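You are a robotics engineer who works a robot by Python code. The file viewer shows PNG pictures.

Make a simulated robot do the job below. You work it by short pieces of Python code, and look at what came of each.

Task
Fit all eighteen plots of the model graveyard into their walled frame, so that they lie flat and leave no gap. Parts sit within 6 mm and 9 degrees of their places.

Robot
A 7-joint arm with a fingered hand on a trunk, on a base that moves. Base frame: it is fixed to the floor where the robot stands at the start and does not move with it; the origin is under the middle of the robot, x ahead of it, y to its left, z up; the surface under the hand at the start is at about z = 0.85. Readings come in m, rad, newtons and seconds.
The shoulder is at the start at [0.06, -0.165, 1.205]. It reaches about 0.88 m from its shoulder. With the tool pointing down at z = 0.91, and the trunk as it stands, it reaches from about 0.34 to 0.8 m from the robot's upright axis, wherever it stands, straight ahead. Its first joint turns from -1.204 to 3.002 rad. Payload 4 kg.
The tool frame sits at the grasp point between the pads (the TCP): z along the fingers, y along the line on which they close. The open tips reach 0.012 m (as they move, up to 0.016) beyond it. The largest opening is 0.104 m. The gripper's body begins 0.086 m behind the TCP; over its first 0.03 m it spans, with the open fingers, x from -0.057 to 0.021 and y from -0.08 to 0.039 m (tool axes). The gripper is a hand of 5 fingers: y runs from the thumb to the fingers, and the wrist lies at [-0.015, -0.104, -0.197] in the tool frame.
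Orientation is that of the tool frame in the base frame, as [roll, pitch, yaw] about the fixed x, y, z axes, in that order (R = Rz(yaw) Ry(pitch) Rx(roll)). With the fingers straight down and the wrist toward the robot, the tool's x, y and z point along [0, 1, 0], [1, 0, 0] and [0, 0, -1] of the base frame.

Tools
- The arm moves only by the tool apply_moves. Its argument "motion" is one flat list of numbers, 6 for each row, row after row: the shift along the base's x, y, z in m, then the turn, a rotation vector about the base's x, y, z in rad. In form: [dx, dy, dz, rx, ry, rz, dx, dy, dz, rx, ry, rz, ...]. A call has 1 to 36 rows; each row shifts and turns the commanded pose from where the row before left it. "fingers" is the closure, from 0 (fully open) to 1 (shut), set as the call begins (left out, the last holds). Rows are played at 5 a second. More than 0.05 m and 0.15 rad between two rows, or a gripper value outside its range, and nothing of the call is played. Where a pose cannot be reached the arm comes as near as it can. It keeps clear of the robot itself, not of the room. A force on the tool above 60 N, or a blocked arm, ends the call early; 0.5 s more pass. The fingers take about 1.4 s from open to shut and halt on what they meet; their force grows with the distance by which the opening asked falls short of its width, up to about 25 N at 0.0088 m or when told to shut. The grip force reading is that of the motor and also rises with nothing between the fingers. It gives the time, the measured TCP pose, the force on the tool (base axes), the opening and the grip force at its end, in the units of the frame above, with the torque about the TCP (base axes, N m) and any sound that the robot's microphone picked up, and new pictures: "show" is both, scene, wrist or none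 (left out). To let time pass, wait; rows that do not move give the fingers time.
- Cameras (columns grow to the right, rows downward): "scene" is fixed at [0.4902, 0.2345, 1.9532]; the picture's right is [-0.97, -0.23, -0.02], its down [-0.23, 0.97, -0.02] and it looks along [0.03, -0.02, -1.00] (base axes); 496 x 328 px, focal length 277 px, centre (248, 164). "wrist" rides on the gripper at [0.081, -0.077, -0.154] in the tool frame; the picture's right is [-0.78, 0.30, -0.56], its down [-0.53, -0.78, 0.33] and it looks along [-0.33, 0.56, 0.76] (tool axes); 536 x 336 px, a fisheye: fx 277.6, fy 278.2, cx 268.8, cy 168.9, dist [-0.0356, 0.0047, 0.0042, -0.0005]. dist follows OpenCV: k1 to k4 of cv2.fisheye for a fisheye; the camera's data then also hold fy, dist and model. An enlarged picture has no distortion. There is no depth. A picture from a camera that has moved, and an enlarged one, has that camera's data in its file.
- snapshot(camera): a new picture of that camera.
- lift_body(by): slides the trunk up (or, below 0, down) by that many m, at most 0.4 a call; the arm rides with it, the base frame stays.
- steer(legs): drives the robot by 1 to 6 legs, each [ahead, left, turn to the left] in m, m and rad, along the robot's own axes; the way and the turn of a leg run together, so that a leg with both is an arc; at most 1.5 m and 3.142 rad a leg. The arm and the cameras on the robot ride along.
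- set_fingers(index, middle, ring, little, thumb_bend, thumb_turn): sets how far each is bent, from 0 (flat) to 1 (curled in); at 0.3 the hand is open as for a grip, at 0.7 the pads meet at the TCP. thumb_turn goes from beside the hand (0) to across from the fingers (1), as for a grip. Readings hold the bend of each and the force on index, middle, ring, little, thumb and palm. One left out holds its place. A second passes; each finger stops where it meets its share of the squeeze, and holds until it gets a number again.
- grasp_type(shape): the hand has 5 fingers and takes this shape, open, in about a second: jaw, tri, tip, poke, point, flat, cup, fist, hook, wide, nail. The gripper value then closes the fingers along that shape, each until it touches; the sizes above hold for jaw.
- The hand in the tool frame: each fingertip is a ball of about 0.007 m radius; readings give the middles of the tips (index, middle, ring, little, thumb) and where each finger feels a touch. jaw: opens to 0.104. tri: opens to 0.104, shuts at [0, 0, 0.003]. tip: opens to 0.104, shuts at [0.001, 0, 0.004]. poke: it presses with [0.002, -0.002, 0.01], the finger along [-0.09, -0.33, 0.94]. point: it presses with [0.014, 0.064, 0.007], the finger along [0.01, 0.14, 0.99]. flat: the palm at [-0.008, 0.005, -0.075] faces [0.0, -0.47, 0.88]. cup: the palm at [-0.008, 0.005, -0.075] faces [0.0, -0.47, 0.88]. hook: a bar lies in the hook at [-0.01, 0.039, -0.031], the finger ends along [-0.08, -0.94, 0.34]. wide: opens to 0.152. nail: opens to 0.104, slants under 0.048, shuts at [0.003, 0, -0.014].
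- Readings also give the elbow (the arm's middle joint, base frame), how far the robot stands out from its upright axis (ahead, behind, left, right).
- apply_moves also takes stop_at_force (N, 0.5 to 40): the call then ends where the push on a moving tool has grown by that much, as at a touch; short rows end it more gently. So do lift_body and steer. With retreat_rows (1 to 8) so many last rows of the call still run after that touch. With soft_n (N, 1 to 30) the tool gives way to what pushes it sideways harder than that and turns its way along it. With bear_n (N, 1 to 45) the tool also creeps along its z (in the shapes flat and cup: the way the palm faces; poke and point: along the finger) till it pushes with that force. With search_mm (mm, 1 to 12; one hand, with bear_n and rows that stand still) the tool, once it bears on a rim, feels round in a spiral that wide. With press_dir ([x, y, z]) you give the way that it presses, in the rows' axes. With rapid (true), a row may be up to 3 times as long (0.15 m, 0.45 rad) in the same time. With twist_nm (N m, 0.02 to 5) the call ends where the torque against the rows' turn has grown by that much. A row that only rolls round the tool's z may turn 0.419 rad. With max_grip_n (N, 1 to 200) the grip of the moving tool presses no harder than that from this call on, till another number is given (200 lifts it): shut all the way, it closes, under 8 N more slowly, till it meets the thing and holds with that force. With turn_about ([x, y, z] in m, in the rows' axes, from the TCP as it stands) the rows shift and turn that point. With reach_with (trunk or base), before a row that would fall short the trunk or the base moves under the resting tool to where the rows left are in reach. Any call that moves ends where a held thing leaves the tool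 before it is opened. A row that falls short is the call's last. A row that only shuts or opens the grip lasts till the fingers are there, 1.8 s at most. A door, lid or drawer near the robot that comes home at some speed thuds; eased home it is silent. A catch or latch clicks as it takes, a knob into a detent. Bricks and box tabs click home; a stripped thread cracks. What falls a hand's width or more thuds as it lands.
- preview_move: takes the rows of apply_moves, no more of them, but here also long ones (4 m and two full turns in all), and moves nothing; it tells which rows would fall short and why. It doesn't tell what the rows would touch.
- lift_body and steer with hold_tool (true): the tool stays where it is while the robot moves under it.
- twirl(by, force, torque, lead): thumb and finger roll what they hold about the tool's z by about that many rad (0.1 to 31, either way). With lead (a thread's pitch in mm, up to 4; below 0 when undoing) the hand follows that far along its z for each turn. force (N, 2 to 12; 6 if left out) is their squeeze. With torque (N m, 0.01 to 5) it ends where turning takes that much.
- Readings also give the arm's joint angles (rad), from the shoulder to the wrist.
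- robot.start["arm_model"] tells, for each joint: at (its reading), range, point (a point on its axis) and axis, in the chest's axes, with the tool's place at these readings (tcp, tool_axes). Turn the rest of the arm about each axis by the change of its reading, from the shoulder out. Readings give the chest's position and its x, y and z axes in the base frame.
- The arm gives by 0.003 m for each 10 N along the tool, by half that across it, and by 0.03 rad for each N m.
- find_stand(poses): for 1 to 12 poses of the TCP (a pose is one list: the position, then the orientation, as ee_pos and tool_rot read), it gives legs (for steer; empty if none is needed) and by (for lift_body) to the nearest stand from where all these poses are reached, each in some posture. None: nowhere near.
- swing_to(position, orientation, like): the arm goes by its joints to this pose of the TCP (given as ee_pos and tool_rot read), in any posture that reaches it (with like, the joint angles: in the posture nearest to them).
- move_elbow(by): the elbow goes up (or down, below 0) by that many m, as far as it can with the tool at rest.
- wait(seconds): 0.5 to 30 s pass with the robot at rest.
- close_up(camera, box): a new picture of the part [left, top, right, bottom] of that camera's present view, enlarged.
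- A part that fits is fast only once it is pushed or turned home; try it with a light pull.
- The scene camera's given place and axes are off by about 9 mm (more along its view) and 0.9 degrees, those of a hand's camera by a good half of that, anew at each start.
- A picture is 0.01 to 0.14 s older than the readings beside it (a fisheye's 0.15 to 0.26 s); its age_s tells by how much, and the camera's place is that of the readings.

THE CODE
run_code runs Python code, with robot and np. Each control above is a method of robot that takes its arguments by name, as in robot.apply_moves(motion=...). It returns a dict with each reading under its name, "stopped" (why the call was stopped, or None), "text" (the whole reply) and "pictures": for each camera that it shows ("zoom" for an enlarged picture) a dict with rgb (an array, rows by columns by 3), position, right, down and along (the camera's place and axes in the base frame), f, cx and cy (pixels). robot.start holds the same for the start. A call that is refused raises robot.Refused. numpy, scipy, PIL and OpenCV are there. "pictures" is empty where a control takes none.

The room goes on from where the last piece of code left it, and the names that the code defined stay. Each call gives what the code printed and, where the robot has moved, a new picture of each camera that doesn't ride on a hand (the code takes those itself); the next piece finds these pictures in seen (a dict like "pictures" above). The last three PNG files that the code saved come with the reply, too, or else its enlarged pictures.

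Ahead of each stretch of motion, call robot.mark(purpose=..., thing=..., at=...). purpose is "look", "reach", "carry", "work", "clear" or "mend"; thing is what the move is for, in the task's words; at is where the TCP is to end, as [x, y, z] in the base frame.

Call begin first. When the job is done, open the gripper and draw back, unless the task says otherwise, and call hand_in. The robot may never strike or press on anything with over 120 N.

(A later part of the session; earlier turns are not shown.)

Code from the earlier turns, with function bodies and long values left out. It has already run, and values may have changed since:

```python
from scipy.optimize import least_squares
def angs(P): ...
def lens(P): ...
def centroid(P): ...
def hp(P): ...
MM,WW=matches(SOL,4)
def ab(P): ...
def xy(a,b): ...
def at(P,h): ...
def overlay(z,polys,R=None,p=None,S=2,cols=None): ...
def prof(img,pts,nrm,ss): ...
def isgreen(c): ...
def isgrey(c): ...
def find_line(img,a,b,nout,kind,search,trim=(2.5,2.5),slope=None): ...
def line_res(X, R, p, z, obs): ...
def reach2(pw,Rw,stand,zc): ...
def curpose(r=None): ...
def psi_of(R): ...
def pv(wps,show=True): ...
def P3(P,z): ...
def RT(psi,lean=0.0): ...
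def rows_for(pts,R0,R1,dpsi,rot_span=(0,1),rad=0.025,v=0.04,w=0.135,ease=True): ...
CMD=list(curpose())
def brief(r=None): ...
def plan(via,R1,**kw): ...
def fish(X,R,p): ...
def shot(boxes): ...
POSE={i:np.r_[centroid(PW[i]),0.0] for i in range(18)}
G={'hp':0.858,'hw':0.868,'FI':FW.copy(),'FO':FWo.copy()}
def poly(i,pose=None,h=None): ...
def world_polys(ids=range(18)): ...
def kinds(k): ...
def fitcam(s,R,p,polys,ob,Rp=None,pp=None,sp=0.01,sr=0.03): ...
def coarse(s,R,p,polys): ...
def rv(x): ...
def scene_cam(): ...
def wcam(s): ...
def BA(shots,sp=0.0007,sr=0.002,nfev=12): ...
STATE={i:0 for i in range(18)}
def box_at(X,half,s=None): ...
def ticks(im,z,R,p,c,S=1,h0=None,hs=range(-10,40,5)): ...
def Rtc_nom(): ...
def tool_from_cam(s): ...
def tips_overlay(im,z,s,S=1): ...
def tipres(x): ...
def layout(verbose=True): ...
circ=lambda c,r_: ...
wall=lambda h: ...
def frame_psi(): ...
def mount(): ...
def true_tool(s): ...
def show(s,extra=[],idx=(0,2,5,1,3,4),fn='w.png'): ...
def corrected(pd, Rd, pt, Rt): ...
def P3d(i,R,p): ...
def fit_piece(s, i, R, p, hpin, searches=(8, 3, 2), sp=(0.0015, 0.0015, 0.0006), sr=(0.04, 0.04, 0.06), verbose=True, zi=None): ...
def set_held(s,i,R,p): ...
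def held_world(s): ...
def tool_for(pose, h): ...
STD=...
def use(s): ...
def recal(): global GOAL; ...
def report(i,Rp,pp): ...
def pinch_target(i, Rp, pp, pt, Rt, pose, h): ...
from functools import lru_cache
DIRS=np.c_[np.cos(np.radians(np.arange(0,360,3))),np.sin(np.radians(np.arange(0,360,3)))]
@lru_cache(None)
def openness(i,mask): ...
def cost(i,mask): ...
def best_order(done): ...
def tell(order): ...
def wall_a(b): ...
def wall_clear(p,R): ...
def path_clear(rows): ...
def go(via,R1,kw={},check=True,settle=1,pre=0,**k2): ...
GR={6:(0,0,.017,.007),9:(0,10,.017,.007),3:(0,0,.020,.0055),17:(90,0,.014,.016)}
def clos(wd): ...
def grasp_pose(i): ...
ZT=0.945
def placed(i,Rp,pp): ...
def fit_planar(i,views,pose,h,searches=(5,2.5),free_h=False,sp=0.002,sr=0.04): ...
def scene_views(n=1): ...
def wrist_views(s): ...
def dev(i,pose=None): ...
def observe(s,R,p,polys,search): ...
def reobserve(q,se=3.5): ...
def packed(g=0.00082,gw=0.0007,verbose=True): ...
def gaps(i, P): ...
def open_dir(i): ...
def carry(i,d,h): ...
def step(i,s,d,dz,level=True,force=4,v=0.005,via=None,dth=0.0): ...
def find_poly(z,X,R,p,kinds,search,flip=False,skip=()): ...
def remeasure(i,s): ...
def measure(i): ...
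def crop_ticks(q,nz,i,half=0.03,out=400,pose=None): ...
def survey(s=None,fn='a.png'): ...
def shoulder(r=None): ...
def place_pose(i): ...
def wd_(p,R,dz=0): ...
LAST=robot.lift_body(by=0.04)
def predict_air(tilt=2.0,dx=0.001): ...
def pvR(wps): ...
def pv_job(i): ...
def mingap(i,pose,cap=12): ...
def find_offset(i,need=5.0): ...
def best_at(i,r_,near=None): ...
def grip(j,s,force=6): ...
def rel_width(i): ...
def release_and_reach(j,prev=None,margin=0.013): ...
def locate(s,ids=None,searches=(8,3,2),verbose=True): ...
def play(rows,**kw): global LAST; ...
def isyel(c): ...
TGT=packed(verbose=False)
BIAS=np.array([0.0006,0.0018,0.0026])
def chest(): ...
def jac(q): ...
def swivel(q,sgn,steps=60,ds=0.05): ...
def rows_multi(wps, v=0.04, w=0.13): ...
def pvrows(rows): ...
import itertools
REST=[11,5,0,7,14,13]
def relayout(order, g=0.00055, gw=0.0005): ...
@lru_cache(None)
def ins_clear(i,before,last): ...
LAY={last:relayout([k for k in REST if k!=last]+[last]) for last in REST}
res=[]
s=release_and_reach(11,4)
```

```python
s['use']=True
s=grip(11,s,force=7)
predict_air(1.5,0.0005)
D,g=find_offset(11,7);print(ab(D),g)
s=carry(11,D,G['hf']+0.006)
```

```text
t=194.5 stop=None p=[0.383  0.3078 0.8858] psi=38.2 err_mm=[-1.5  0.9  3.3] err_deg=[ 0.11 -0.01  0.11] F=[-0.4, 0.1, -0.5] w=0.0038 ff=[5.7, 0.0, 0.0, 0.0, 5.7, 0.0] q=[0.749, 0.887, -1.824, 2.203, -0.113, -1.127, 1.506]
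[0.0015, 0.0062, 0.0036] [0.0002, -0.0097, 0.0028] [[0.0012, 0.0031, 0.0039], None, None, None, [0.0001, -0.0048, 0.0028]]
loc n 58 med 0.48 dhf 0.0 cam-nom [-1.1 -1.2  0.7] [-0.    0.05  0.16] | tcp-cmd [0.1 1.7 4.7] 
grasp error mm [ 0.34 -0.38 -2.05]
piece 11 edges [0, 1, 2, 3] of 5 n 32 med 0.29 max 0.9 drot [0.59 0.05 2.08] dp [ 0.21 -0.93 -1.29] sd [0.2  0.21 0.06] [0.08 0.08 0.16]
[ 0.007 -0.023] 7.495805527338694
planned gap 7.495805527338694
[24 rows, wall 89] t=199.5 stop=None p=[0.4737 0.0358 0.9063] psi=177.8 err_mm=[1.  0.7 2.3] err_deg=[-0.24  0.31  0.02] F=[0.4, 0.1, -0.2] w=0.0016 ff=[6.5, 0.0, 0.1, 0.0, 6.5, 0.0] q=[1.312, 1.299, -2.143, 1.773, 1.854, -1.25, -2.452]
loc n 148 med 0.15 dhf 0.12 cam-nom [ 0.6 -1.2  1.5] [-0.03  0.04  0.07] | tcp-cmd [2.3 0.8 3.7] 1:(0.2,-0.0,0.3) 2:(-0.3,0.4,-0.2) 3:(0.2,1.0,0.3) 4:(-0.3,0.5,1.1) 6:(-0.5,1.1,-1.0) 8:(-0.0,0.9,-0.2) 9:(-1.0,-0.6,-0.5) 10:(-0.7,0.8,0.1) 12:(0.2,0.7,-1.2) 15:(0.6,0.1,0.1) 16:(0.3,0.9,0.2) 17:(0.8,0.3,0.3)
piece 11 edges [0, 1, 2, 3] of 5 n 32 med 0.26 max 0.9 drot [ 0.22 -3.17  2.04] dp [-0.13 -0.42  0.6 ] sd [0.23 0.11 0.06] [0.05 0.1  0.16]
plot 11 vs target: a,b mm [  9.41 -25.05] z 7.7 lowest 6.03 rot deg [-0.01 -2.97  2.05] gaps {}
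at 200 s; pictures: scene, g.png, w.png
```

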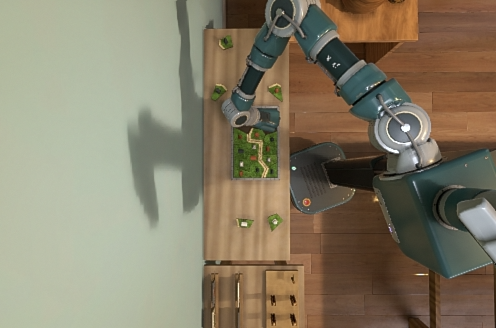

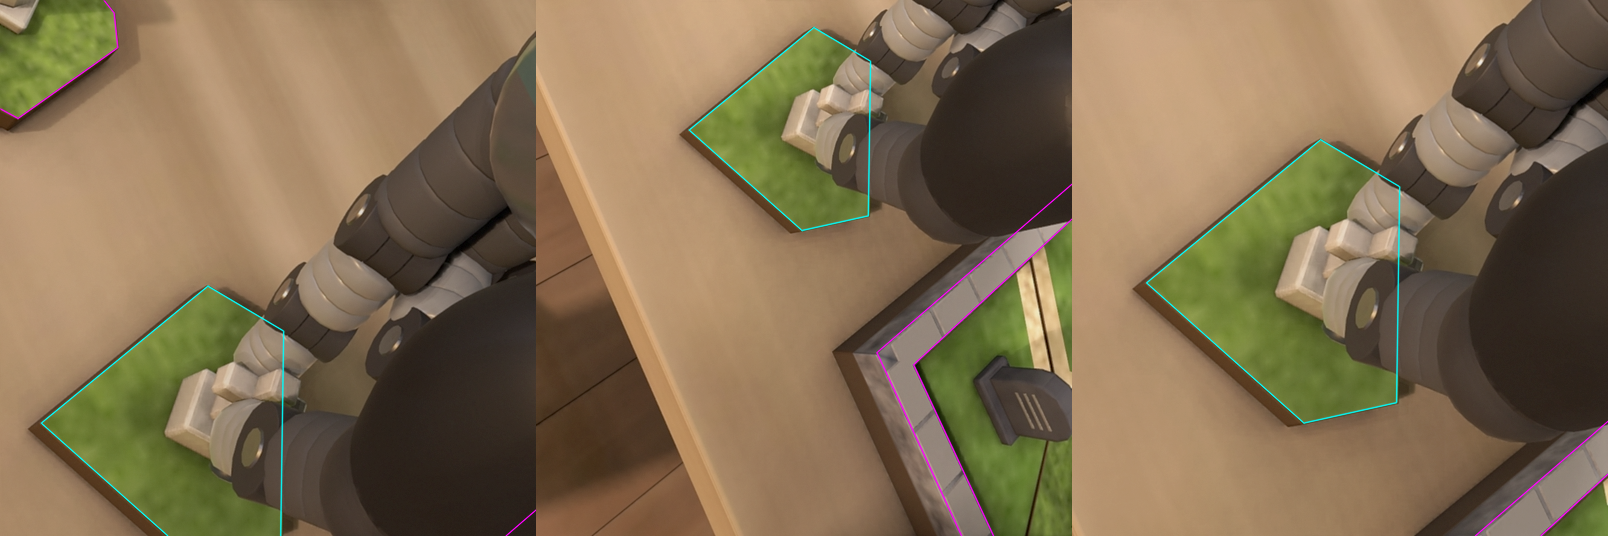

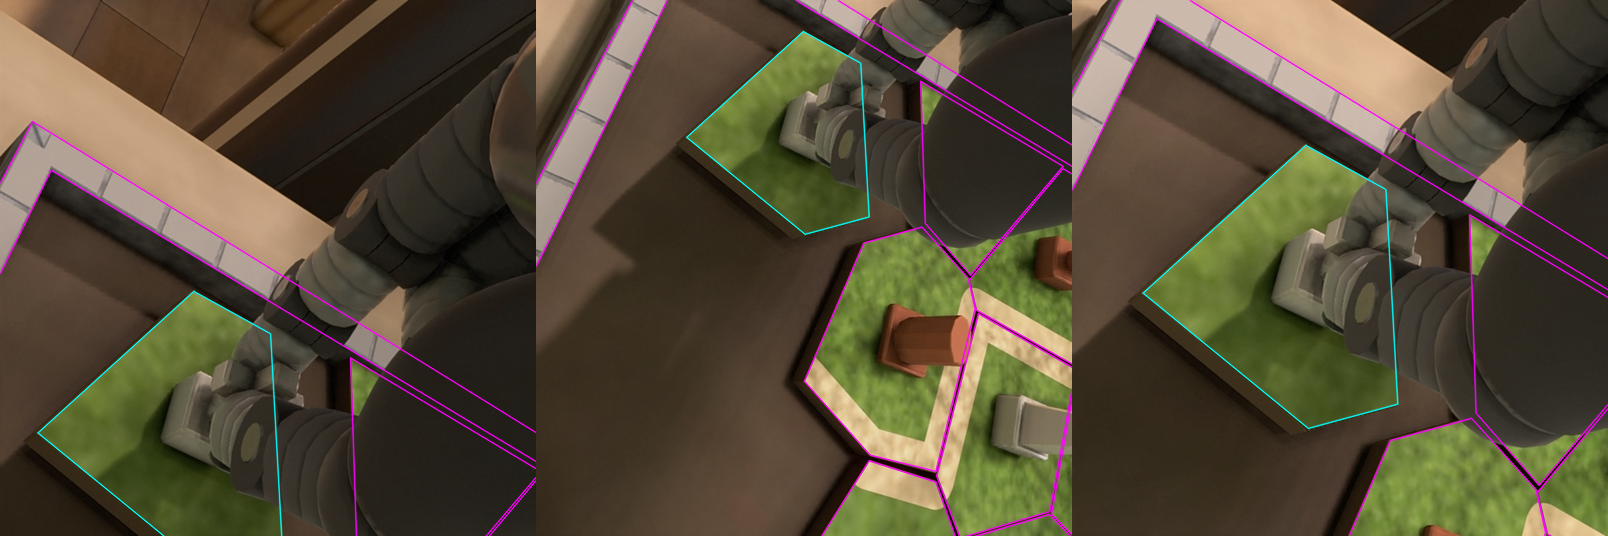

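```python
s['use']=True
u,g=best_at(11,0.006);print(ab(u),g)
s=step(11,s,u,0.0025,v=0.006);s['use']=True
```

```text
[ 0.0017 -0.0057] 2.4549751275558807
[7 rows, wall 85] t=201.1 stop=None p=[0.4632 0.0523 0.9005] psi=176.1 err_mm=[0.8 0.1 1.6] err_deg=[ 0.19 -0.13  0.32] F=[0.5, 0.1, 0.0] w=0.0016 ff=[6.4, 0.1, 0.0, 0.0, 6.5, 0.0] q=[1.281, 1.253, -2.129, 1.751, 1.915, -1.237, -2.44]
mean F [-0.02, -0.13, -0.07]
loc n 150 med 0.17 dhf 0.08 cam-nom [0.5 0.5 1. ] [0.12 0.04 0.01] | tcp-cmd [1.9 0.5 2.9] 1:(0.2,0.2,0.2) 2:(-0.3,0.4,-0.2) 3:(0.2,1.0,0.3) 4:(-0.3,0.6,1.2) 6:(-0.5,1.1,-1.0) 8:(-0.0,0.9,-0.1) 9:(-1.0,-0.6,-0.5) 10:(-0.7,0.9,-0.0) 12:(0.2,0.6,-1.7) 15:(0.7,0.2,0.4) 16:(0.4,0.9,0.1) 17:(0.8,0.3,0.3)
piece 11 edges [0, 1, 2, 3] of 5 n 32 med 0.3 max 1.4 drot [-0.07 -0.22 -0.  ] dp [ 0.13 -0.09  0.32] sd [0.23 0.11 0.06] [0.06 0.1  0.16]
plot 11 vs target: a,b mm [ 1.71 -5.99] z 2.09 lowest 1.7 rot deg [ 0.26 -0.66  0.26] gaps {'w1': 2.4, 4: 2.8}
at 201 s; pictures: scene, w.png
```

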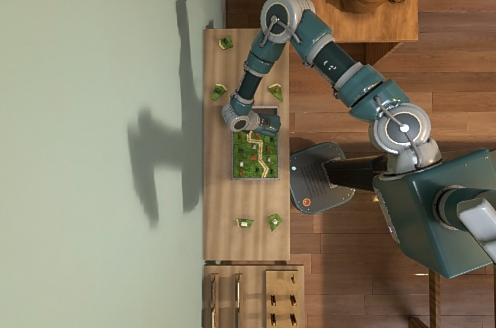

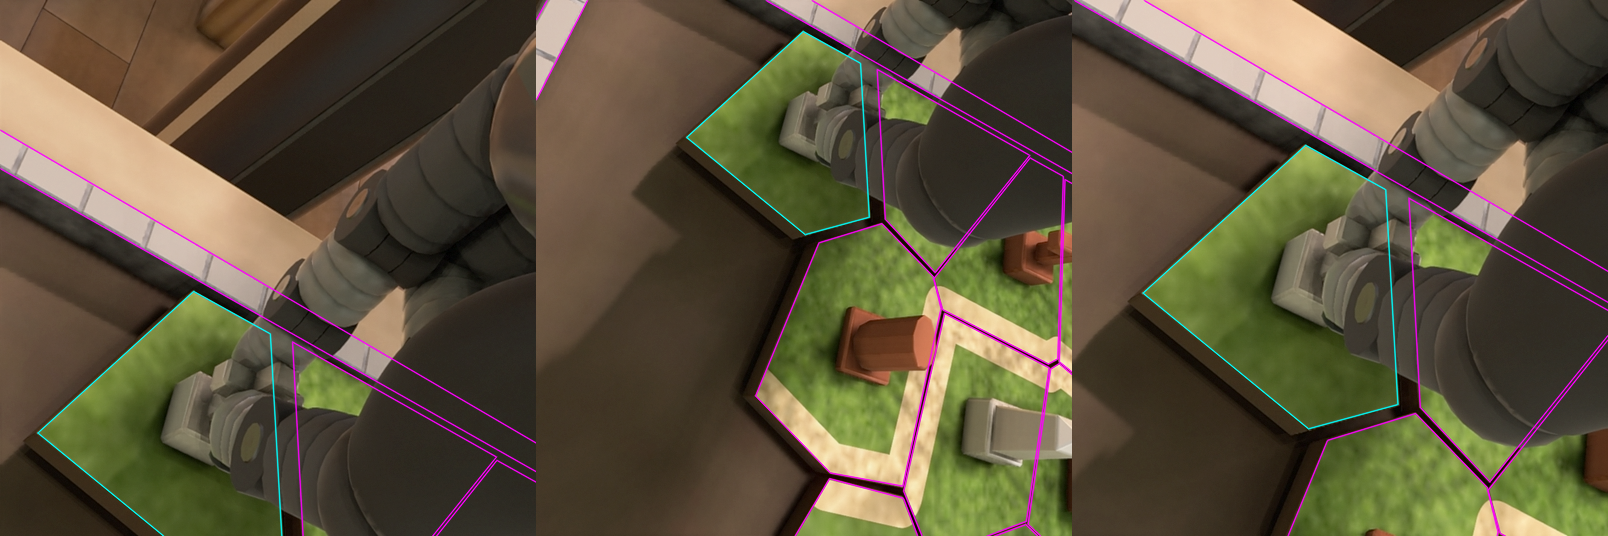

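```python
s=step(11,s,xy(-0.0002,0.0009),-0.0002,level=False,v=0.004,via=np.r_[xy(0.0002,-0.001),0.0012])
```

```text
[6 rows, wall 85] t=202.5 stop=None p=[0.4589 0.0587 0.8982] psi=175.6 err_mm=[-0.3  0.1  1.6] err_deg=[0.12 0.32 0.07] F=[0.1, -0.2, -0.1] w=0.0016 ff=[6.5, 0.0, 0.1, 0.0, 6.5, 0.0] q=[1.271, 1.237, -2.126, 1.747, 1.929, -1.232, -2.428]
mean F [0.05, 0.35, 0.09]
loc n 136 med 0.18 dhf 0.11 cam-nom [ 0.8 -0.6  0.9] [-0.05 -0.09 -0.  ] | tcp-cmd [1.7 0.  3.4] 1:(0.3,0.1,0.2) 2:(-0.3,0.4,-0.2) 3:(0.2,1.0,0.3) 4:(-0.3,0.6,1.1) 6:(-0.5,1.1,-1.0) 8:(-0.0,0.9,-0.1) 9:(-1.0,-0.6,-0.5) 10:(-0.7,1.0,-0.1) 12:(0.2,0.5,-1.8) 15:(0.7,0.1,0.5) 16:(0.4,0.8,0.1) 17:(0.8,0.3,0.3)
piece 11 edges [0, 1, 2, 3] of 5 n 32 med 0.34 max 1.1 drot [ 0.02 -0.26 -0.01] dp [ 0.12 -0.1   0.39] sd [0.23 0.11 0.07] [0.06 0.1  0.16]
plot 11 vs target: a,b mm [-0.33  0.46] z 0.61 lowest 0.41 rot deg [ 0.22 -0.29 -0.25] gaps {'w1': 0.34, 4: 0.95, 10: 0.97}
at 203 s; pictures: scene, w.png
```

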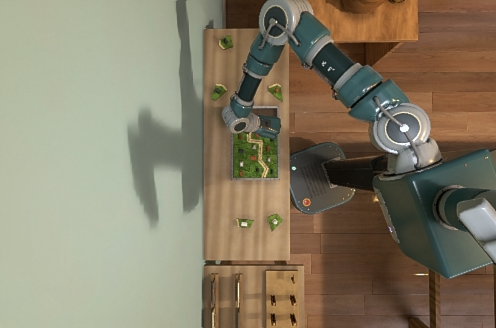

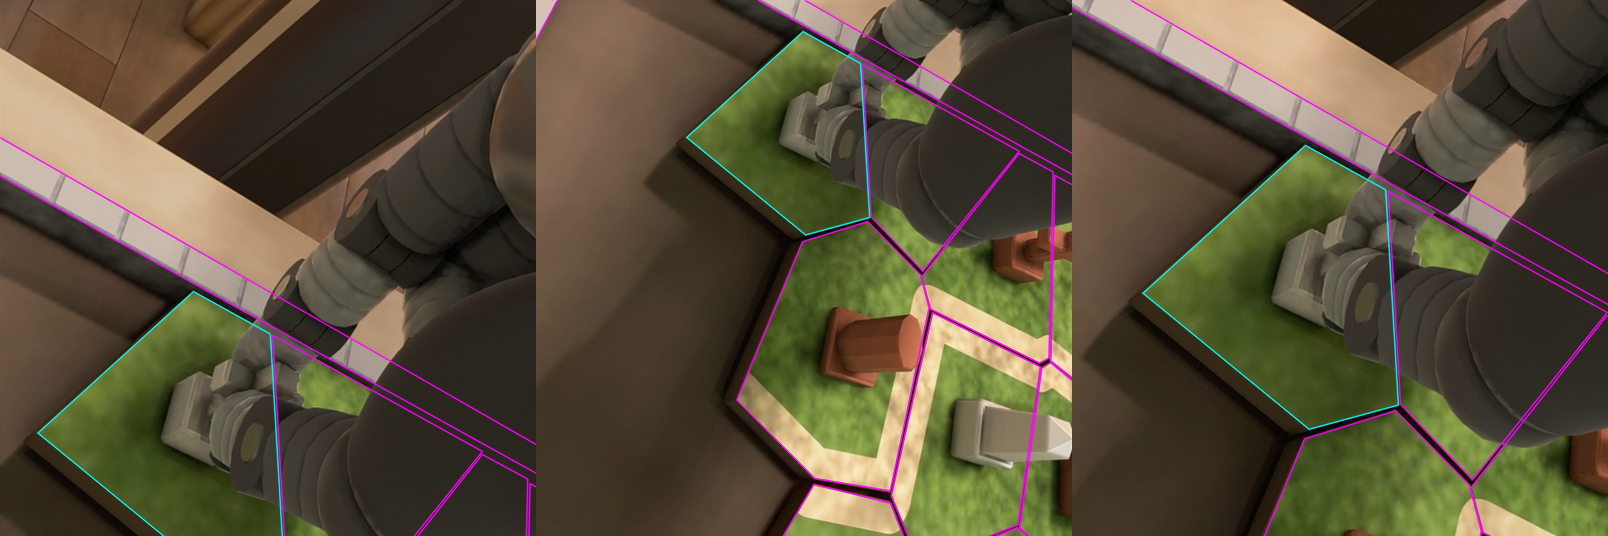

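```python
placed(11,s['Rp'],s['pp'])
for g_ in ((-66,0),(-56,10),(-36,20),(-20,20),(0,20),(0,25),(20,20),(20,25)):
    GR[5]=(*g_,.016,.012);print(g_,round(psi_of(grasp_pose(5)[1])),round(wall_clear(*grasp_pose(5))*1000),round(wall_clear(*place_pose(5))*1000),pv_job(5)[:110])
```

```text
(-66, 0) 0 10 91 9 rows: every row is in reach
(-56, 10) 10 13 88 9 rows: every row is in reach
(-36, 20) 30 17 100 9 rows: every row is in reach
(-20, 20) 46 15 105 9 rows: every row is in reach
(0, 20) 66 14 108 8 rows: every row is in reach
(0, 25) 66 18 108 8 rows: every row is in reach
(20, 20) 86 18 115 8 rows: every row is in reach
(20, 25) 86 23 116 8 rows: every row is in reach
at 203 s; pictures: scene
```

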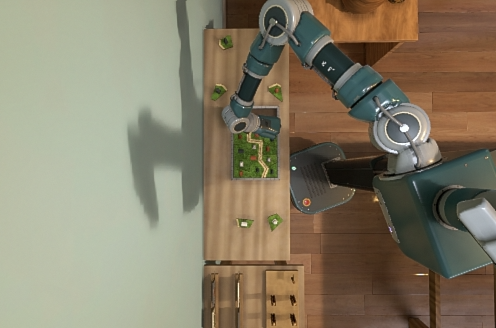

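```python
GR[5]=(20,20,.016,.012)
def release_and_reach(j,prev=None,margin=0.013,span=(0.035,0.04)):
    pg,Rg=grasp_pose(j);pc=pg-BIAS+[0,0,0.002 if GR[j][2]<0.012 else 0];wj=GR[j][3]+margin
    via=[P3(CMD[0],ZT),P3(pc,ZT-0.005),pc]
    rows=plan(via,Rg,rot_span=span,rad=0.018)
    if path_clear(rows)<0.012: raise RuntimeError(f'wall {path_clear(rows)}')
    o=robot.preview_move(motion=[float(x) for x in rows[:36].ravel()])
    if 'every row is in reach' not in o['text']: raise RuntimeError(o['text'])
    if prev is not None:
        robot.mark(purpose='clear',thing=f'plot {prev}',at=[float(x) for x in P3(CMD[0],ZT)])
        wr_=rel_width(prev);play(np.zeros((1,6)),fingers=clos(wr_));print('released at',LAST['width'])
        wj=max(wj,wr_)
    robot.mark(purpose='reach',thing=f'plot {j}',at=[float(x) for x in pg])
    go(via,Rg,rot_span=span,settle=2,kw=dict(fingers=clos(wj)),rad=0.018,check=False)
    s=shot(STD);pt,Rt=locate(s,[k for k in range(18) if STATE[k]==0 or k!=prev and STATE[k]==1]);e=Rg.T@(pt-pg);print('grasp error in tool axes mm',np.round(e*1000,2))
    return s
BIAS=np.array([0.0006,0.0013,0.003])
s=release_and_reach(5,11,span=(0.035,0.10));show(s,idx=(6,3,4));survey()
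```

```text
released at 0.0163
[19 rows, wall 19] t=210.8 stop=None p=[ 0.687  -0.0376  0.8773] psi=86.5 err_mm=[-0.4  1.1  1.8] err_deg=[0.27 0.22 0.24] F=[-0.1, -0.2, 0.2] w=0.0249 ff=[0.0, 0.0, 0.1, 0.1, 0.0, 0.0] q=[-0.248, 1.038, 0.065, 1.14, 1.96, -1.021, -2.091]
loc n 56 med 0.32 dhf -0.07 cam-nom [ 0.9  0.6 -0. ] [ 0.07  0.   -0.07] | tcp-cmd [-0.1  2.3  2.4] 1:(0.3,0.1,0.2) 2:(-0.4,0.7,-0.2) 3:(0.2,1.0,0.3) 4:(-0.3,0.5,1.0) 6:(-0.5,1.1,-1.0) 8:(-0.0,0.9,-0.1) 9:(-1.0,-0.6,-0.5) 10:(-0.7,1.0,-0.1) 12:(0.4,0.3,-1.5) 15:(0.7,0.1,0.5) 16:(0.4,0.8,0.1) 17:(0.1,0.3,-0.2)
grasp error in tool axes mm [0.66 1.09 0.37]
survey vs target 1:(-0.1,0.3,1.1)? 2:(-0.0,0.7,-0.4) 3:(0.2,1.0,0.3) 4:(-0.1,0.6,0.6) 6:(-0.5,1.1,-1.0) 8:(-0.1,0.8,-0.2) 9:(-1.0,-0.6,-0.5) 10:(-1.1,0.9,-0.1) 11:(-0.4,0.1,-0.7) 12:(0.4,0.5,-1.5) 15:(0.6,0.1,0.1) 16:(0.3,0.9,0.3) 17:(0.8,0.3,0.3)
at 211 s; pictures: scene, w.png, a.png
```

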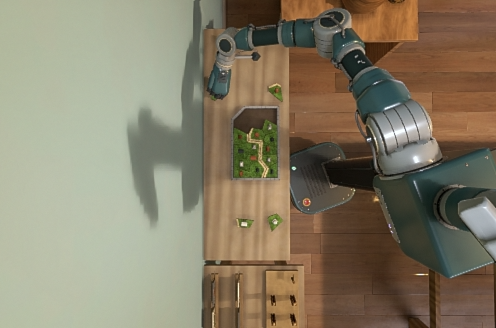

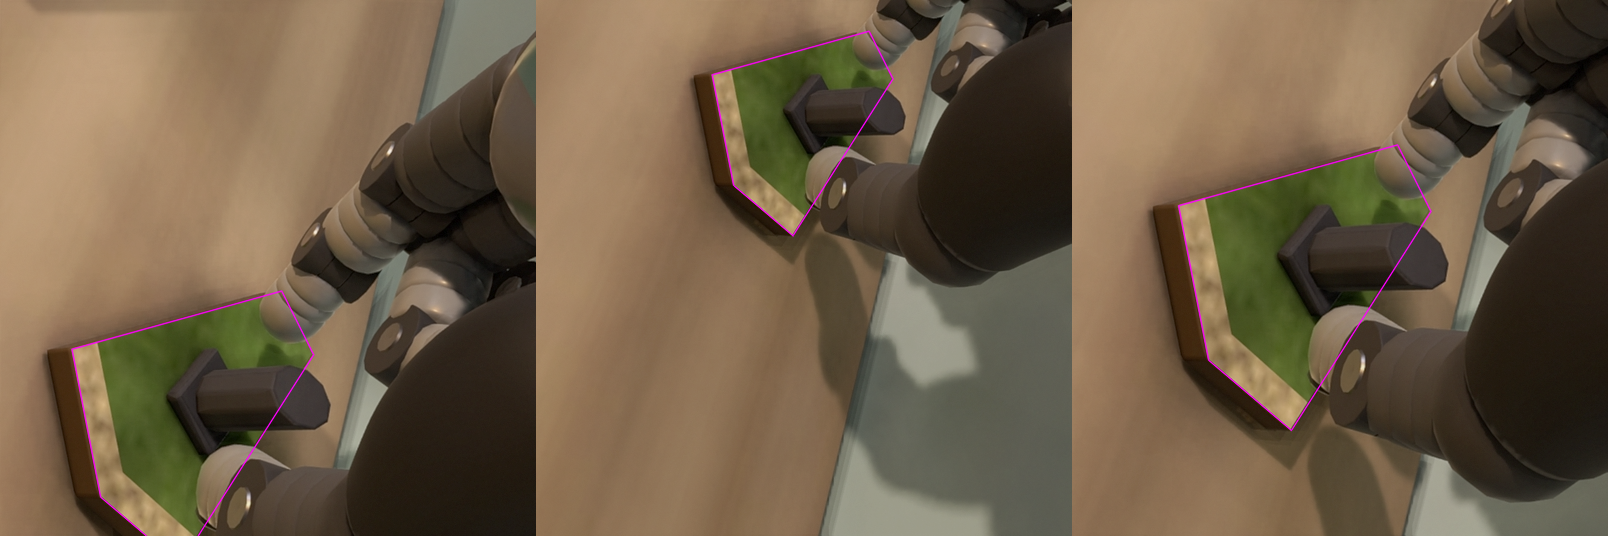

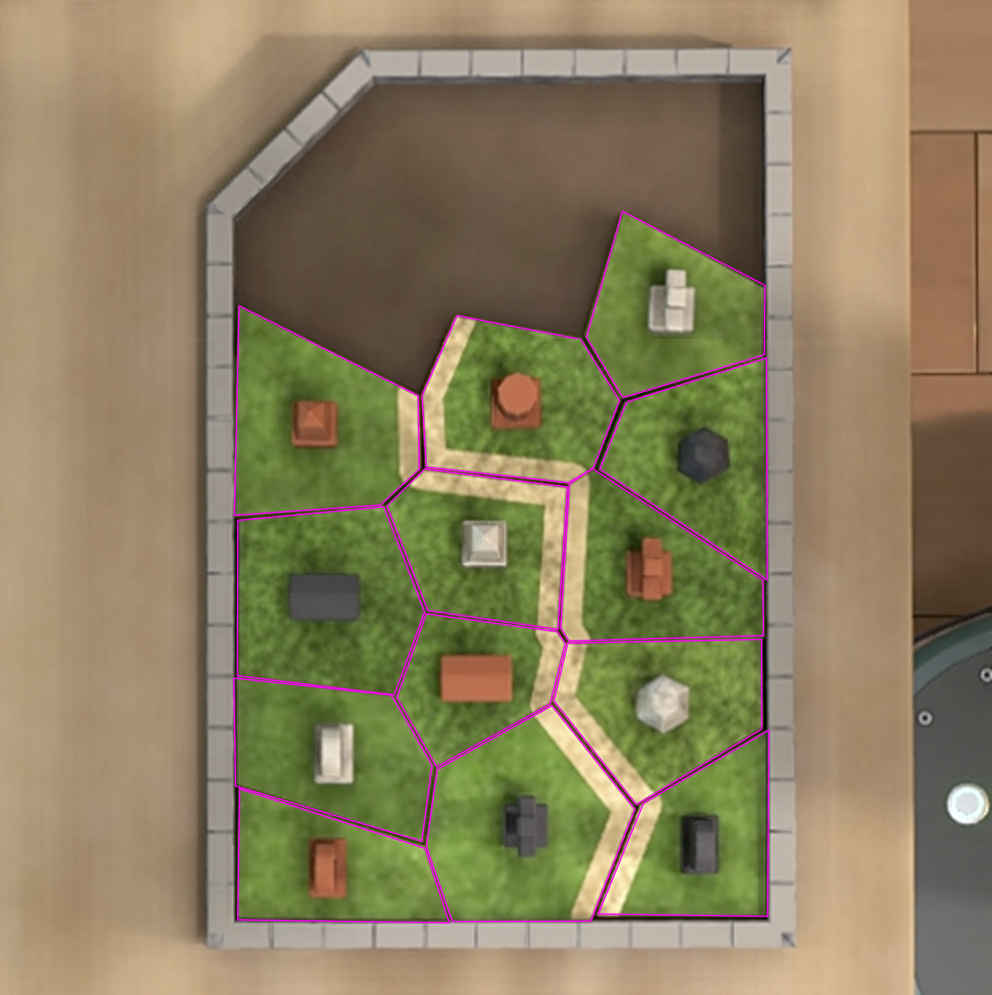

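```python
s['use']=True
def refresh(order):
    old=centroid(G['FI']);recal();sh=centroid(G['FI'])-old
    for k in range(18):
        if STATE[k]==1: POSE[k][:2]+=sh
    TGT.update(packed(verbose=False));TGT.update(relayout(order));print(' '.join(dev(i,TGT[i]) for i in order))
    print(lens(G['FI']),angs(G['FI']))
refresh([5,14,0,13,7])
locate(s,[k for k in range(18) if STATE[k]==0])
s=grip(5,s,force=7)
print(gaps(5,poly(5,TGT[5])[:,:2]))
for r_ in (0.002,0.004,0.006,0.008,0.012,0.016,0.02,0.03,0.036,0.042): u,g=best_at(5,r_);print(r_,ab(u)*1000,round(g,2))
```

```text
it 4 med 0.3239043663277501 rms 0.6098395464036765
x  [  0.7177  13.838   -2.7546   5.404   -1.7207 -10.1588  -2.2738  11.0985   4.6782  -0.1314   2.5267  -9.2909 858.8462 873.7796]
sd [0.9086 1.1247 0.9468 1.262  1.0688 1.1612 0.7877 0.6056 0.8442 0.3655 0.3252 0.5981 0.688  0.6892]
[[ 1.32  0.68 -1.55 -0.2   0.14  0.21]
 [-0.41  0.2  -0.53  1.08  0.4   0.42]
 [ 0.22  0.04 -0.89 -0.96  0.37  0.5 ]
 [ 0.09  1.5   0.85  0.45  0.07 -0.51]
 [ 0.92  0.63 -0.98 -1.3  -0.91 -1.37]
 [-0.97  0.39 -0.02  0.11  1.03  0.94]
 [-0.11  0.17 -1.87 -0.29  0.39 -0.63]
 [ 0.68  0.09 -0.31 -0.89 -0.32 -0.51]
 [ 0.43 -0.23  1.57 -0.5  -0.38 -0.02]
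 [ 1.11 -0.57 -1.12 -0.65 -0.78 -1.28]
 [-0.89  0.12  1.14  0.3  -0.62  0.17]
 [-0.02 -1.67  0.04  1.39  0.7  -0.05]
 [ 0.74 -0.05  1.05  1.01 -0.33  0.06]
 [ 0.25 -0.92 -0.27  0.38  0.28  0.65]
 [-2.83 -0.64  0.56 -1.55 -0.46 -0.62]
 [-1.27  0.71  1.34  0.31 -0.95  1.16]
 [ 0.88  0.38  0.25  0.12  0.91  0.72]
 [ 0.23  0.13 -0.21  0.78  0.49 -0.02]]
gaps mm [1.0134 1.274 ] rms 0.06700742036870333 max 0.2002755423118059
5:(-0.2,2.2,-0.6) 14:(-0.2,0.3,-0.4) 0:(-0.4,1.5,-0.1) 13:(-0.6,0.6,0.0) 7:(-0.5,0.6,0.0)
[0.1256 0.2707 0.1711 0.2252 0.0638] [134.8791  90.0486  89.8486  90.0122 135.2116]
loc n 46 med 0.23 dhf 0.0 cam-nom [ 0.6  0.3 -0.1] [ 0.06 -0.05 -0.  ] | tcp-cmd [-0.3  2.1  2.5] 
t=212.3 stop=None p=[ 0.6871 -0.0377  0.8774] psi=86.5 err_mm=[-0.3  1.   1.9] err_deg=[0.27 0.22 0.24] F=[0.2, -0.4, -1.2] w=0.0082 ff=[6.4, 0.0, 0.0, 0.1, 6.5, 0.0] q=[-0.248, 1.038, 0.065, 1.14, 1.96, -1.021, -2.091]
[0.0008, 0.0093, 0.0046] [-0.0003, -0.0141, 0.0035] [[-0.0007, 0.0039, 0.004], None, None, None, [0.0002, -0.0088, 0.0035]]
loc n 18 med 0.11 dhf 0.0 cam-nom [ 0.6 -0.5 -0.1] [ 0.01 -0.01 -0.01] | tcp-cmd [-0.3  1.2  2.4] 
grasp error mm [0.78 0.13 0.23]
piece 5 edges [0, 1, 2, 4] of 5 n 28 med 0.43 max 1.8 drot [-0.51 -0.26 -3.35] dp [ 0.77 -0.48 -0.48] sd [0.19 0.08 0.07] [0.09 0.08 0.12]
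{'w3': 1.3, 4: 0.38, 12: 0.41}
0.002 [ 0.064 -1.999] 1.23
0.004 [-0.4989 -3.9688] 1.61
0.006 [-0.7484 -5.9531] 2.02
0.008 [-1.4119 -7.8744] 2.43
0.012 [ -3.9395 -11.3349] 1.61
0.016 [ -6.0365 -14.8176] 0.96
0.02 [ -8.5046 -18.1017] 0.33
0.03 [-16.8474 -24.8226] 1.12
0.036 [-23.2198 -27.5107] 4.12
0.042 [-30.2963 -29.0884] 7.93
at 212 s; pictures: scene, g.png
```

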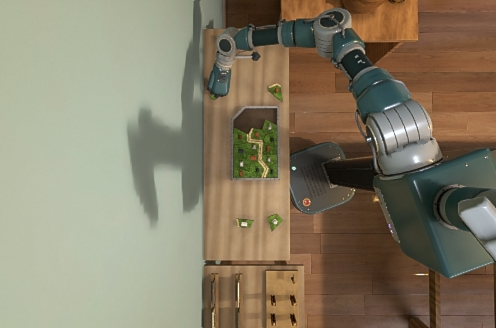

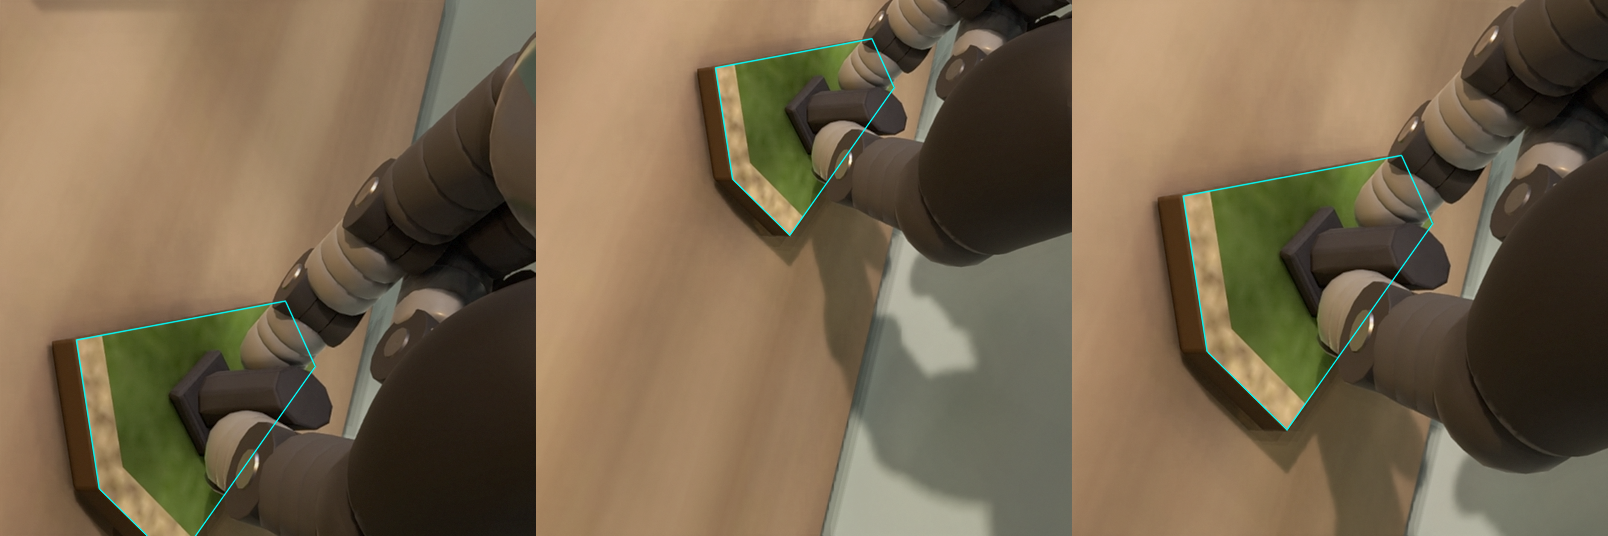

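```python
predict_air(1.0,0.0)
D,g=best_at(5,0.008)
s=carry(5,D,G['hw']+0.012)
```

```text
planned gap 2.4315124663812915
[14 rows, wall 18] t=216.1 stop=None p=[0.5613 0.069  0.9031] psi=23.3 err_mm=[ 0.2 -1.5  0.8] err_deg=[ 0.   -0.1   0.18] F=[-0.7, -0.5, -0.5] w=0.0076 ff=[5.9, 0.0, 0.0, 0.0, 6.1, 0.0] q=[-0.59, 0.463, 0.255, 2.114, 0.183, -0.892, -0.012]
loc n 260 med 0.42 dhf -0.0 cam-nom [-0.3  0.1  0.5] [0.07 0.08 0.03] | tcp-cmd [0.9 0.6 3. ] 1:(0.1,0.1,0.3) 2:(-0.4,0.4,-0.4) 3:(0.3,0.6,0.2) 4:(-0.2,0.5,1.1) 6:(-0.5,0.6,-0.7) 8:(-0.1,0.8,-0.2) 9:(-1.1,-0.7,-0.5) 10:(-0.8,0.7,0.0) 11:(-0.5,0.4,-1.5) 12:(0.2,0.6,-1.3) 15:(0.6,-0.2,0.6) 16:(0.1,0.6,0.2) 17:(0.0,0.3,-0.4)
piece 5 edges [0, 1, 2, 4] of 5 n 30 med 0.29 max 5.2 drot [-0.47  0.77 -0.41] dp [ 0.09 -0.04 -0.39] sd [0.13 0.33 0.09] [0.13 0.08 0.13]
plot 5 vs target: a,b mm [-1.4  -8.73] z 14.43 lowest 13.91 rot deg [-0.37  0.72 -0.16] gaps {'w3': 2.66, 'w4': 1.95, 4: 2.78}
at 216 s; pictures: scene, w.png
```

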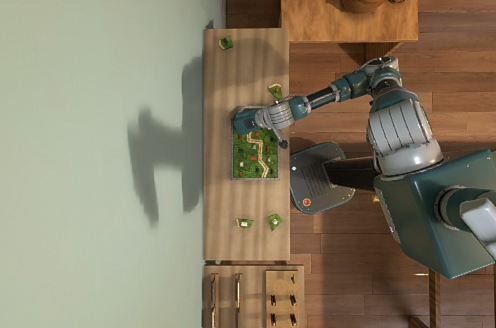

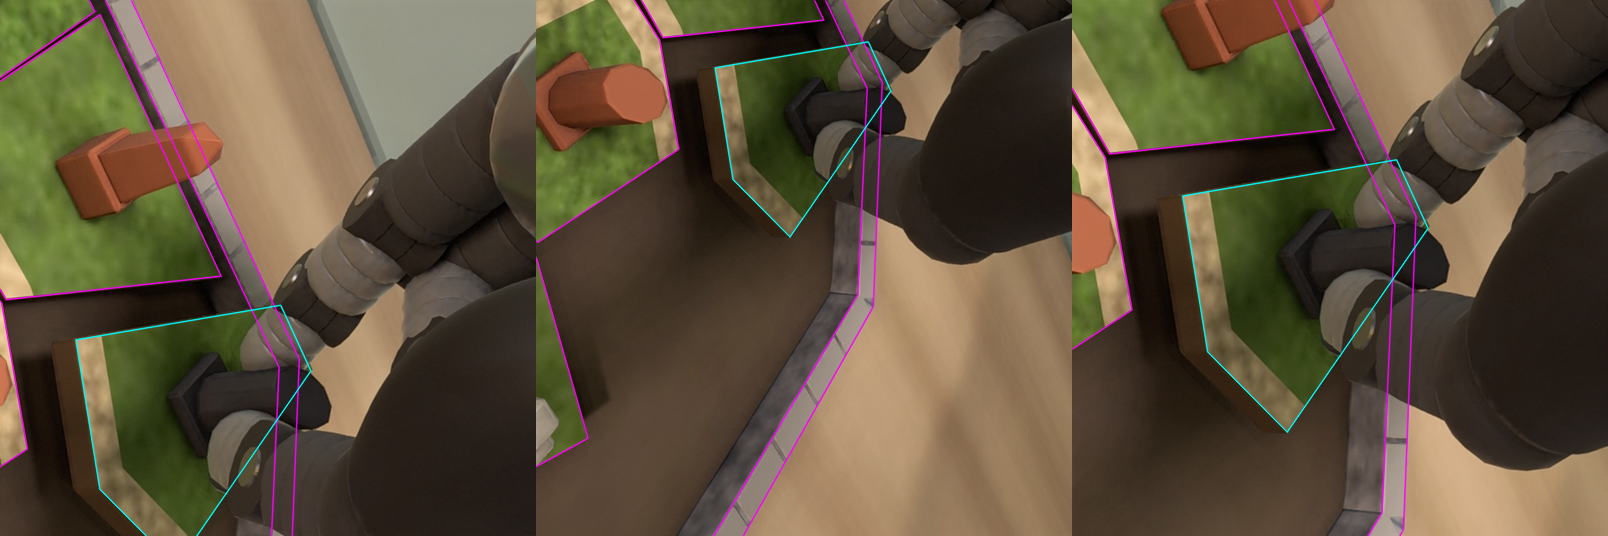

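```python
s=step(5,s,xy(-0.0014,-0.0074),0.0022,level=False,v=0.005,via=np.array([0,0,0.009]),force=3)
```

```text
[6 rows, wall 118] t=217.4 stop=None p=[0.56   0.0722 0.8925] psi=23.3 err_mm=[-0.6  0.5  2.4] err_deg=[ 0.   -0.1   0.02] F=[0.4, -0.7, -0.1] w=0.0086 ff=[6.1, 0.0, 0.1, 0.1, 6.2, 0.0] q=[-0.583, 0.447, 0.237, 2.086, 0.162, -0.864, -0.014]
mean F [0.47, -0.01, -0.07]
loc n 294 med 0.45 dhf -0.28 cam-nom [ 0.1 -0.7 -1. ] [0.05 0.07 0.  ] | tcp-cmd [0.3 1.3 2.6] 1:(-0.0,0.0,0.3) 2:(-0.5,0.3,-0.5) 3:(0.2,0.5,0.1) 4:(-0.3,0.3,1.0) 6:(-0.5,0.5,-0.8) 8:(-0.2,0.7,-0.0) 9:(-1.1,-0.7,-0.5) 10:(-0.9,0.6,0.0) 11:(-0.7,0.2,-1.6) 12:(0.1,0.4,-1.3) 15:(0.5,-0.3,0.6) 16:(0.0,0.5,0.1) 17:(-0.1,0.2,-0.5)
piece 5 edges [0, 1, 2, 4] of 5 n 32 med 0.29 max 0.9 drot [-0.43 -0.29 -4.1 ] dp [-0.93  0.81  0.8 ] sd [0.1  0.3  0.07] [0.13 0.08 0.12]
plot 5 vs target: a,b mm [-2.78 -5.79] z 2.61 lowest 2.18 rot deg [-0.81  0.49 -4.24] gaps {'w3': 4.08, 'w4': 4.1, 4: 0.03, 12: 4.99}
at 217 s; pictures: scene, w.png
```

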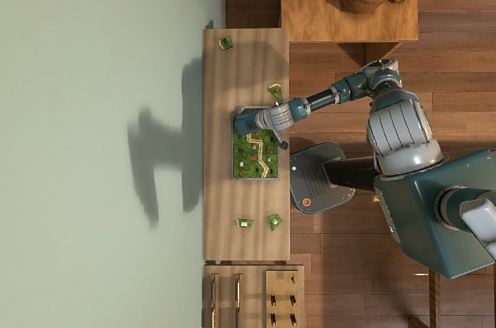

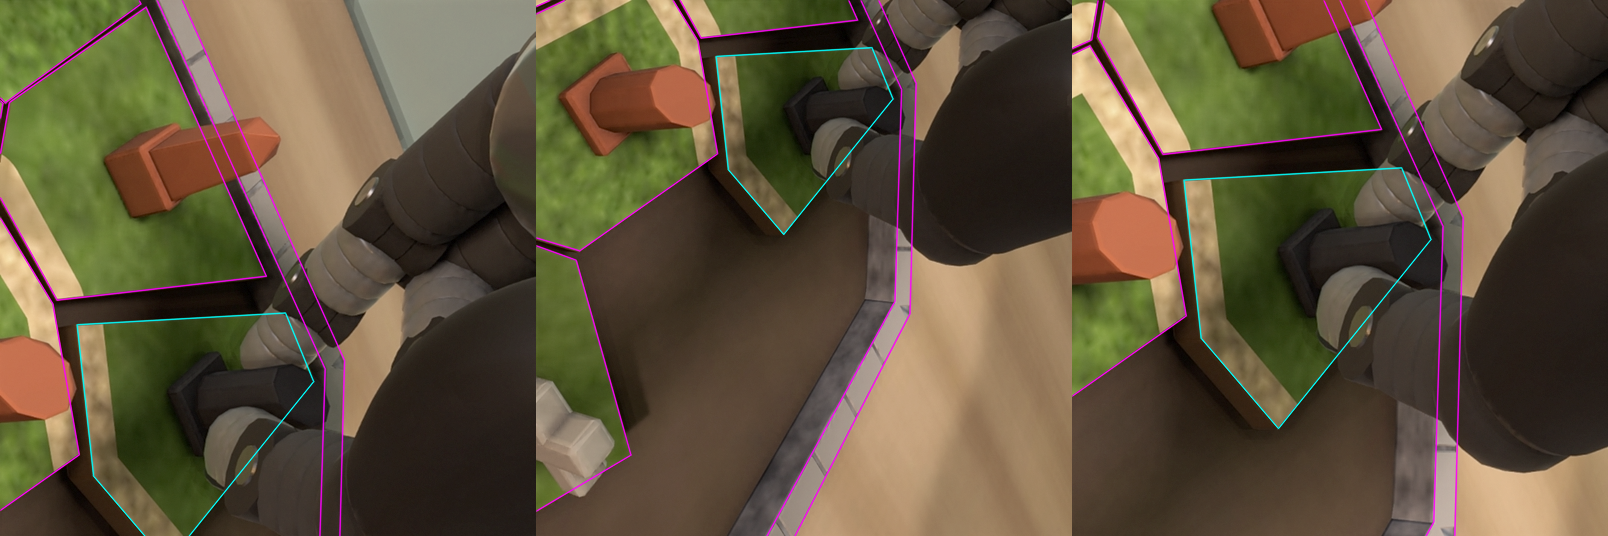

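```python
s=step(5,s,xy(-0.0001,-0.0025),0.0012,level=False,v=0.003,force=3)
```

```text
[5 rows, wall 116] t=218.6 stop=None p=[0.563  0.0759 0.8924] psi=27.4 err_mm=[0.8 0.5 3.7] err_deg=[ 0.1  -0.03 -0.09] F=[0.2, -0.1, -0.6] w=0.007 ff=[6.0, 0.0, 0.0, 0.0, 6.0, 0.0] q=[-0.593, 0.503, 0.223, 2.07, 0.225, -0.822, -0.051]
mean F [-0.18, -0.21, -0.08]
loc n 298 med 0.47 dhf -0.3 cam-nom [ 0.4 -1.1  0.2] [0.08 0.04 0.1 ] | tcp-cmd [0.8 1.5 2.8] 1:(-0.1,0.1,0.4) 2:(-0.6,0.2,-0.6) 3:(0.1,0.5,0.2) 4:(-0.4,0.3,1.0) 6:(-0.6,0.3,-0.9) 8:(-0.3,0.7,-0.1) 9:(-0.9,-0.8,-0.1) 10:(-1.0,0.6,-0.0) 11:(-0.8,0.3,-1.6) 12:(-0.0,0.4,-1.3) 15:(0.5,-0.3,0.6) 16:(-0.0,0.5,0.1) 17:(-0.2,0.1,-0.5)
piece 5 edges [0, 1, 2, 4] of 5 n 32 med 0.3 max 1.0 drot [ 1.19 -0.33 -1.3 ] dp [-0.11  0.1  -0.14] sd [0.1  0.31 0.08] [0.13 0.07 0.12]
plot 5 vs target: a,b mm [ 0.3  -2.15] z 1.25 lowest 1.0 rot deg [ 0.46  0.24 -1.46] gaps {'w3': 0.97, 'w4': 5.09, 4: 1.48, 12: 1.76}
at 219 s; pictures: scene, w.png
```

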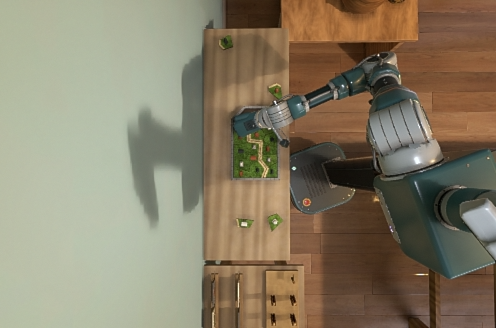

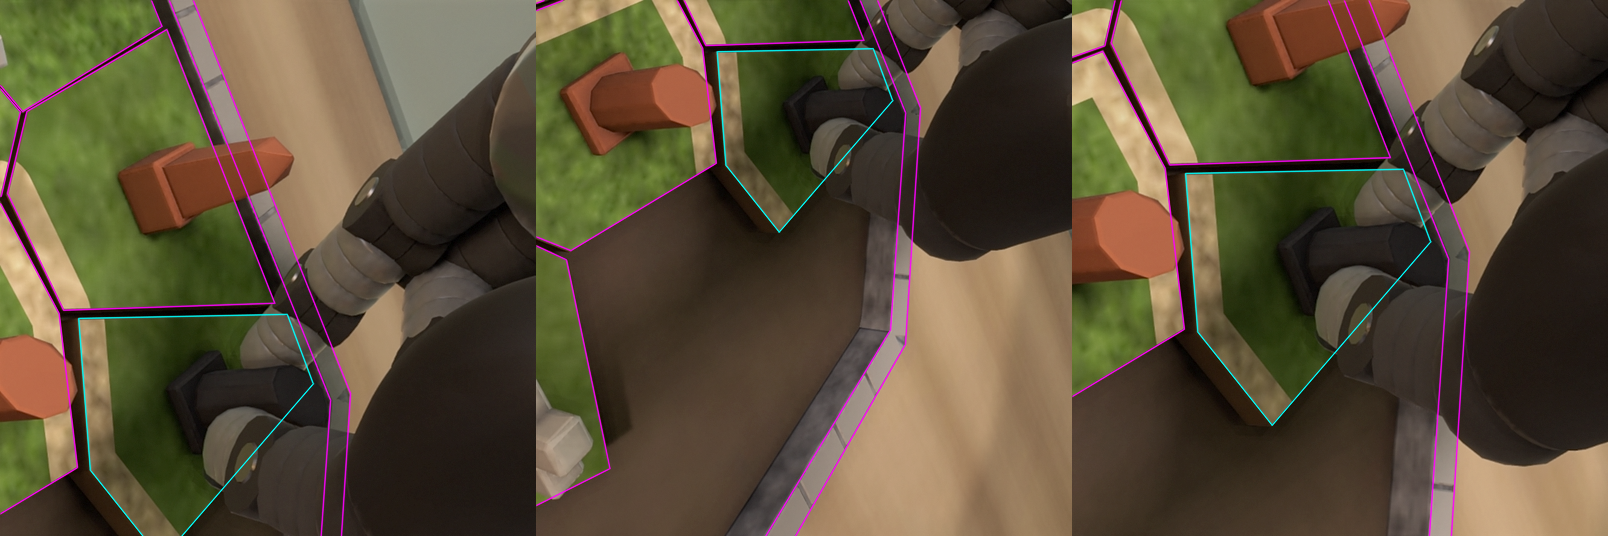

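```python
s=step(5,s,xy(0.0002,0.0009),-0.0002,level=False,v=0.002,force=3,via=np.r_[xy(0,-0.0002),0.0008])
```

```text
[6 rows, wall 116] t=220.0 stop=None p=[0.5604 0.0801 0.8903] psi=28.9 err_mm=[-0.9  1.6  3.1] err_deg=[ 0.27  0.13 -0.06] F=[0.0, -1.5, -0.3] w=0.0066 ff=[5.9, 0.0, 0.1, 0.0, 6.0, 0.0] q=[-0.599, 0.517, 0.215, 2.066, 0.243, -0.805, -0.063]
mean F [0.35, -1.3, 0.84]
loc n 316 med 0.49 dhf -0.45 cam-nom [ 0.9 -0.5 -0.6] [0.03 0.08 0.02] | tcp-cmd [0.3 0.8 2.9] 1:(-0.2,-0.1,0.4) 2:(-0.6,0.1,-0.5) 3:(0.1,0.4,0.2) 4:(-0.5,0.1,0.9) 6:(-0.6,0.2,-0.9) 8:(-0.3,0.5,-0.2) 9:(-0.7,-0.4,-0.1) 10:(-1.1,0.5,-0.0) 11:(-0.9,0.1,-1.6) 12:(0.1,0.4,-0.6) 15:(0.4,-0.4,0.5) 16:(-0.0,0.3,0.0) 17:(-0.1,-0.1,-0.5)
piece 5 edges [0, 1, 2, 4] of 5 n 32 med 0.38 max 0.9 drot [-1.46  0.6   0.5 ] dp [ 0.51 -0.16  0.1 ] sd [0.11 0.28 0.08] [0.14 0.06 0.12]
plot 5 vs target: a,b mm [-0.18 -0.03] z -0.06 lowest -0.75 rot deg [-0.85  0.86  0.48] gaps {'w3': 1.45, 4: 0.42, 12: 0.6}
at 220 s; pictures: scene, w.png
```

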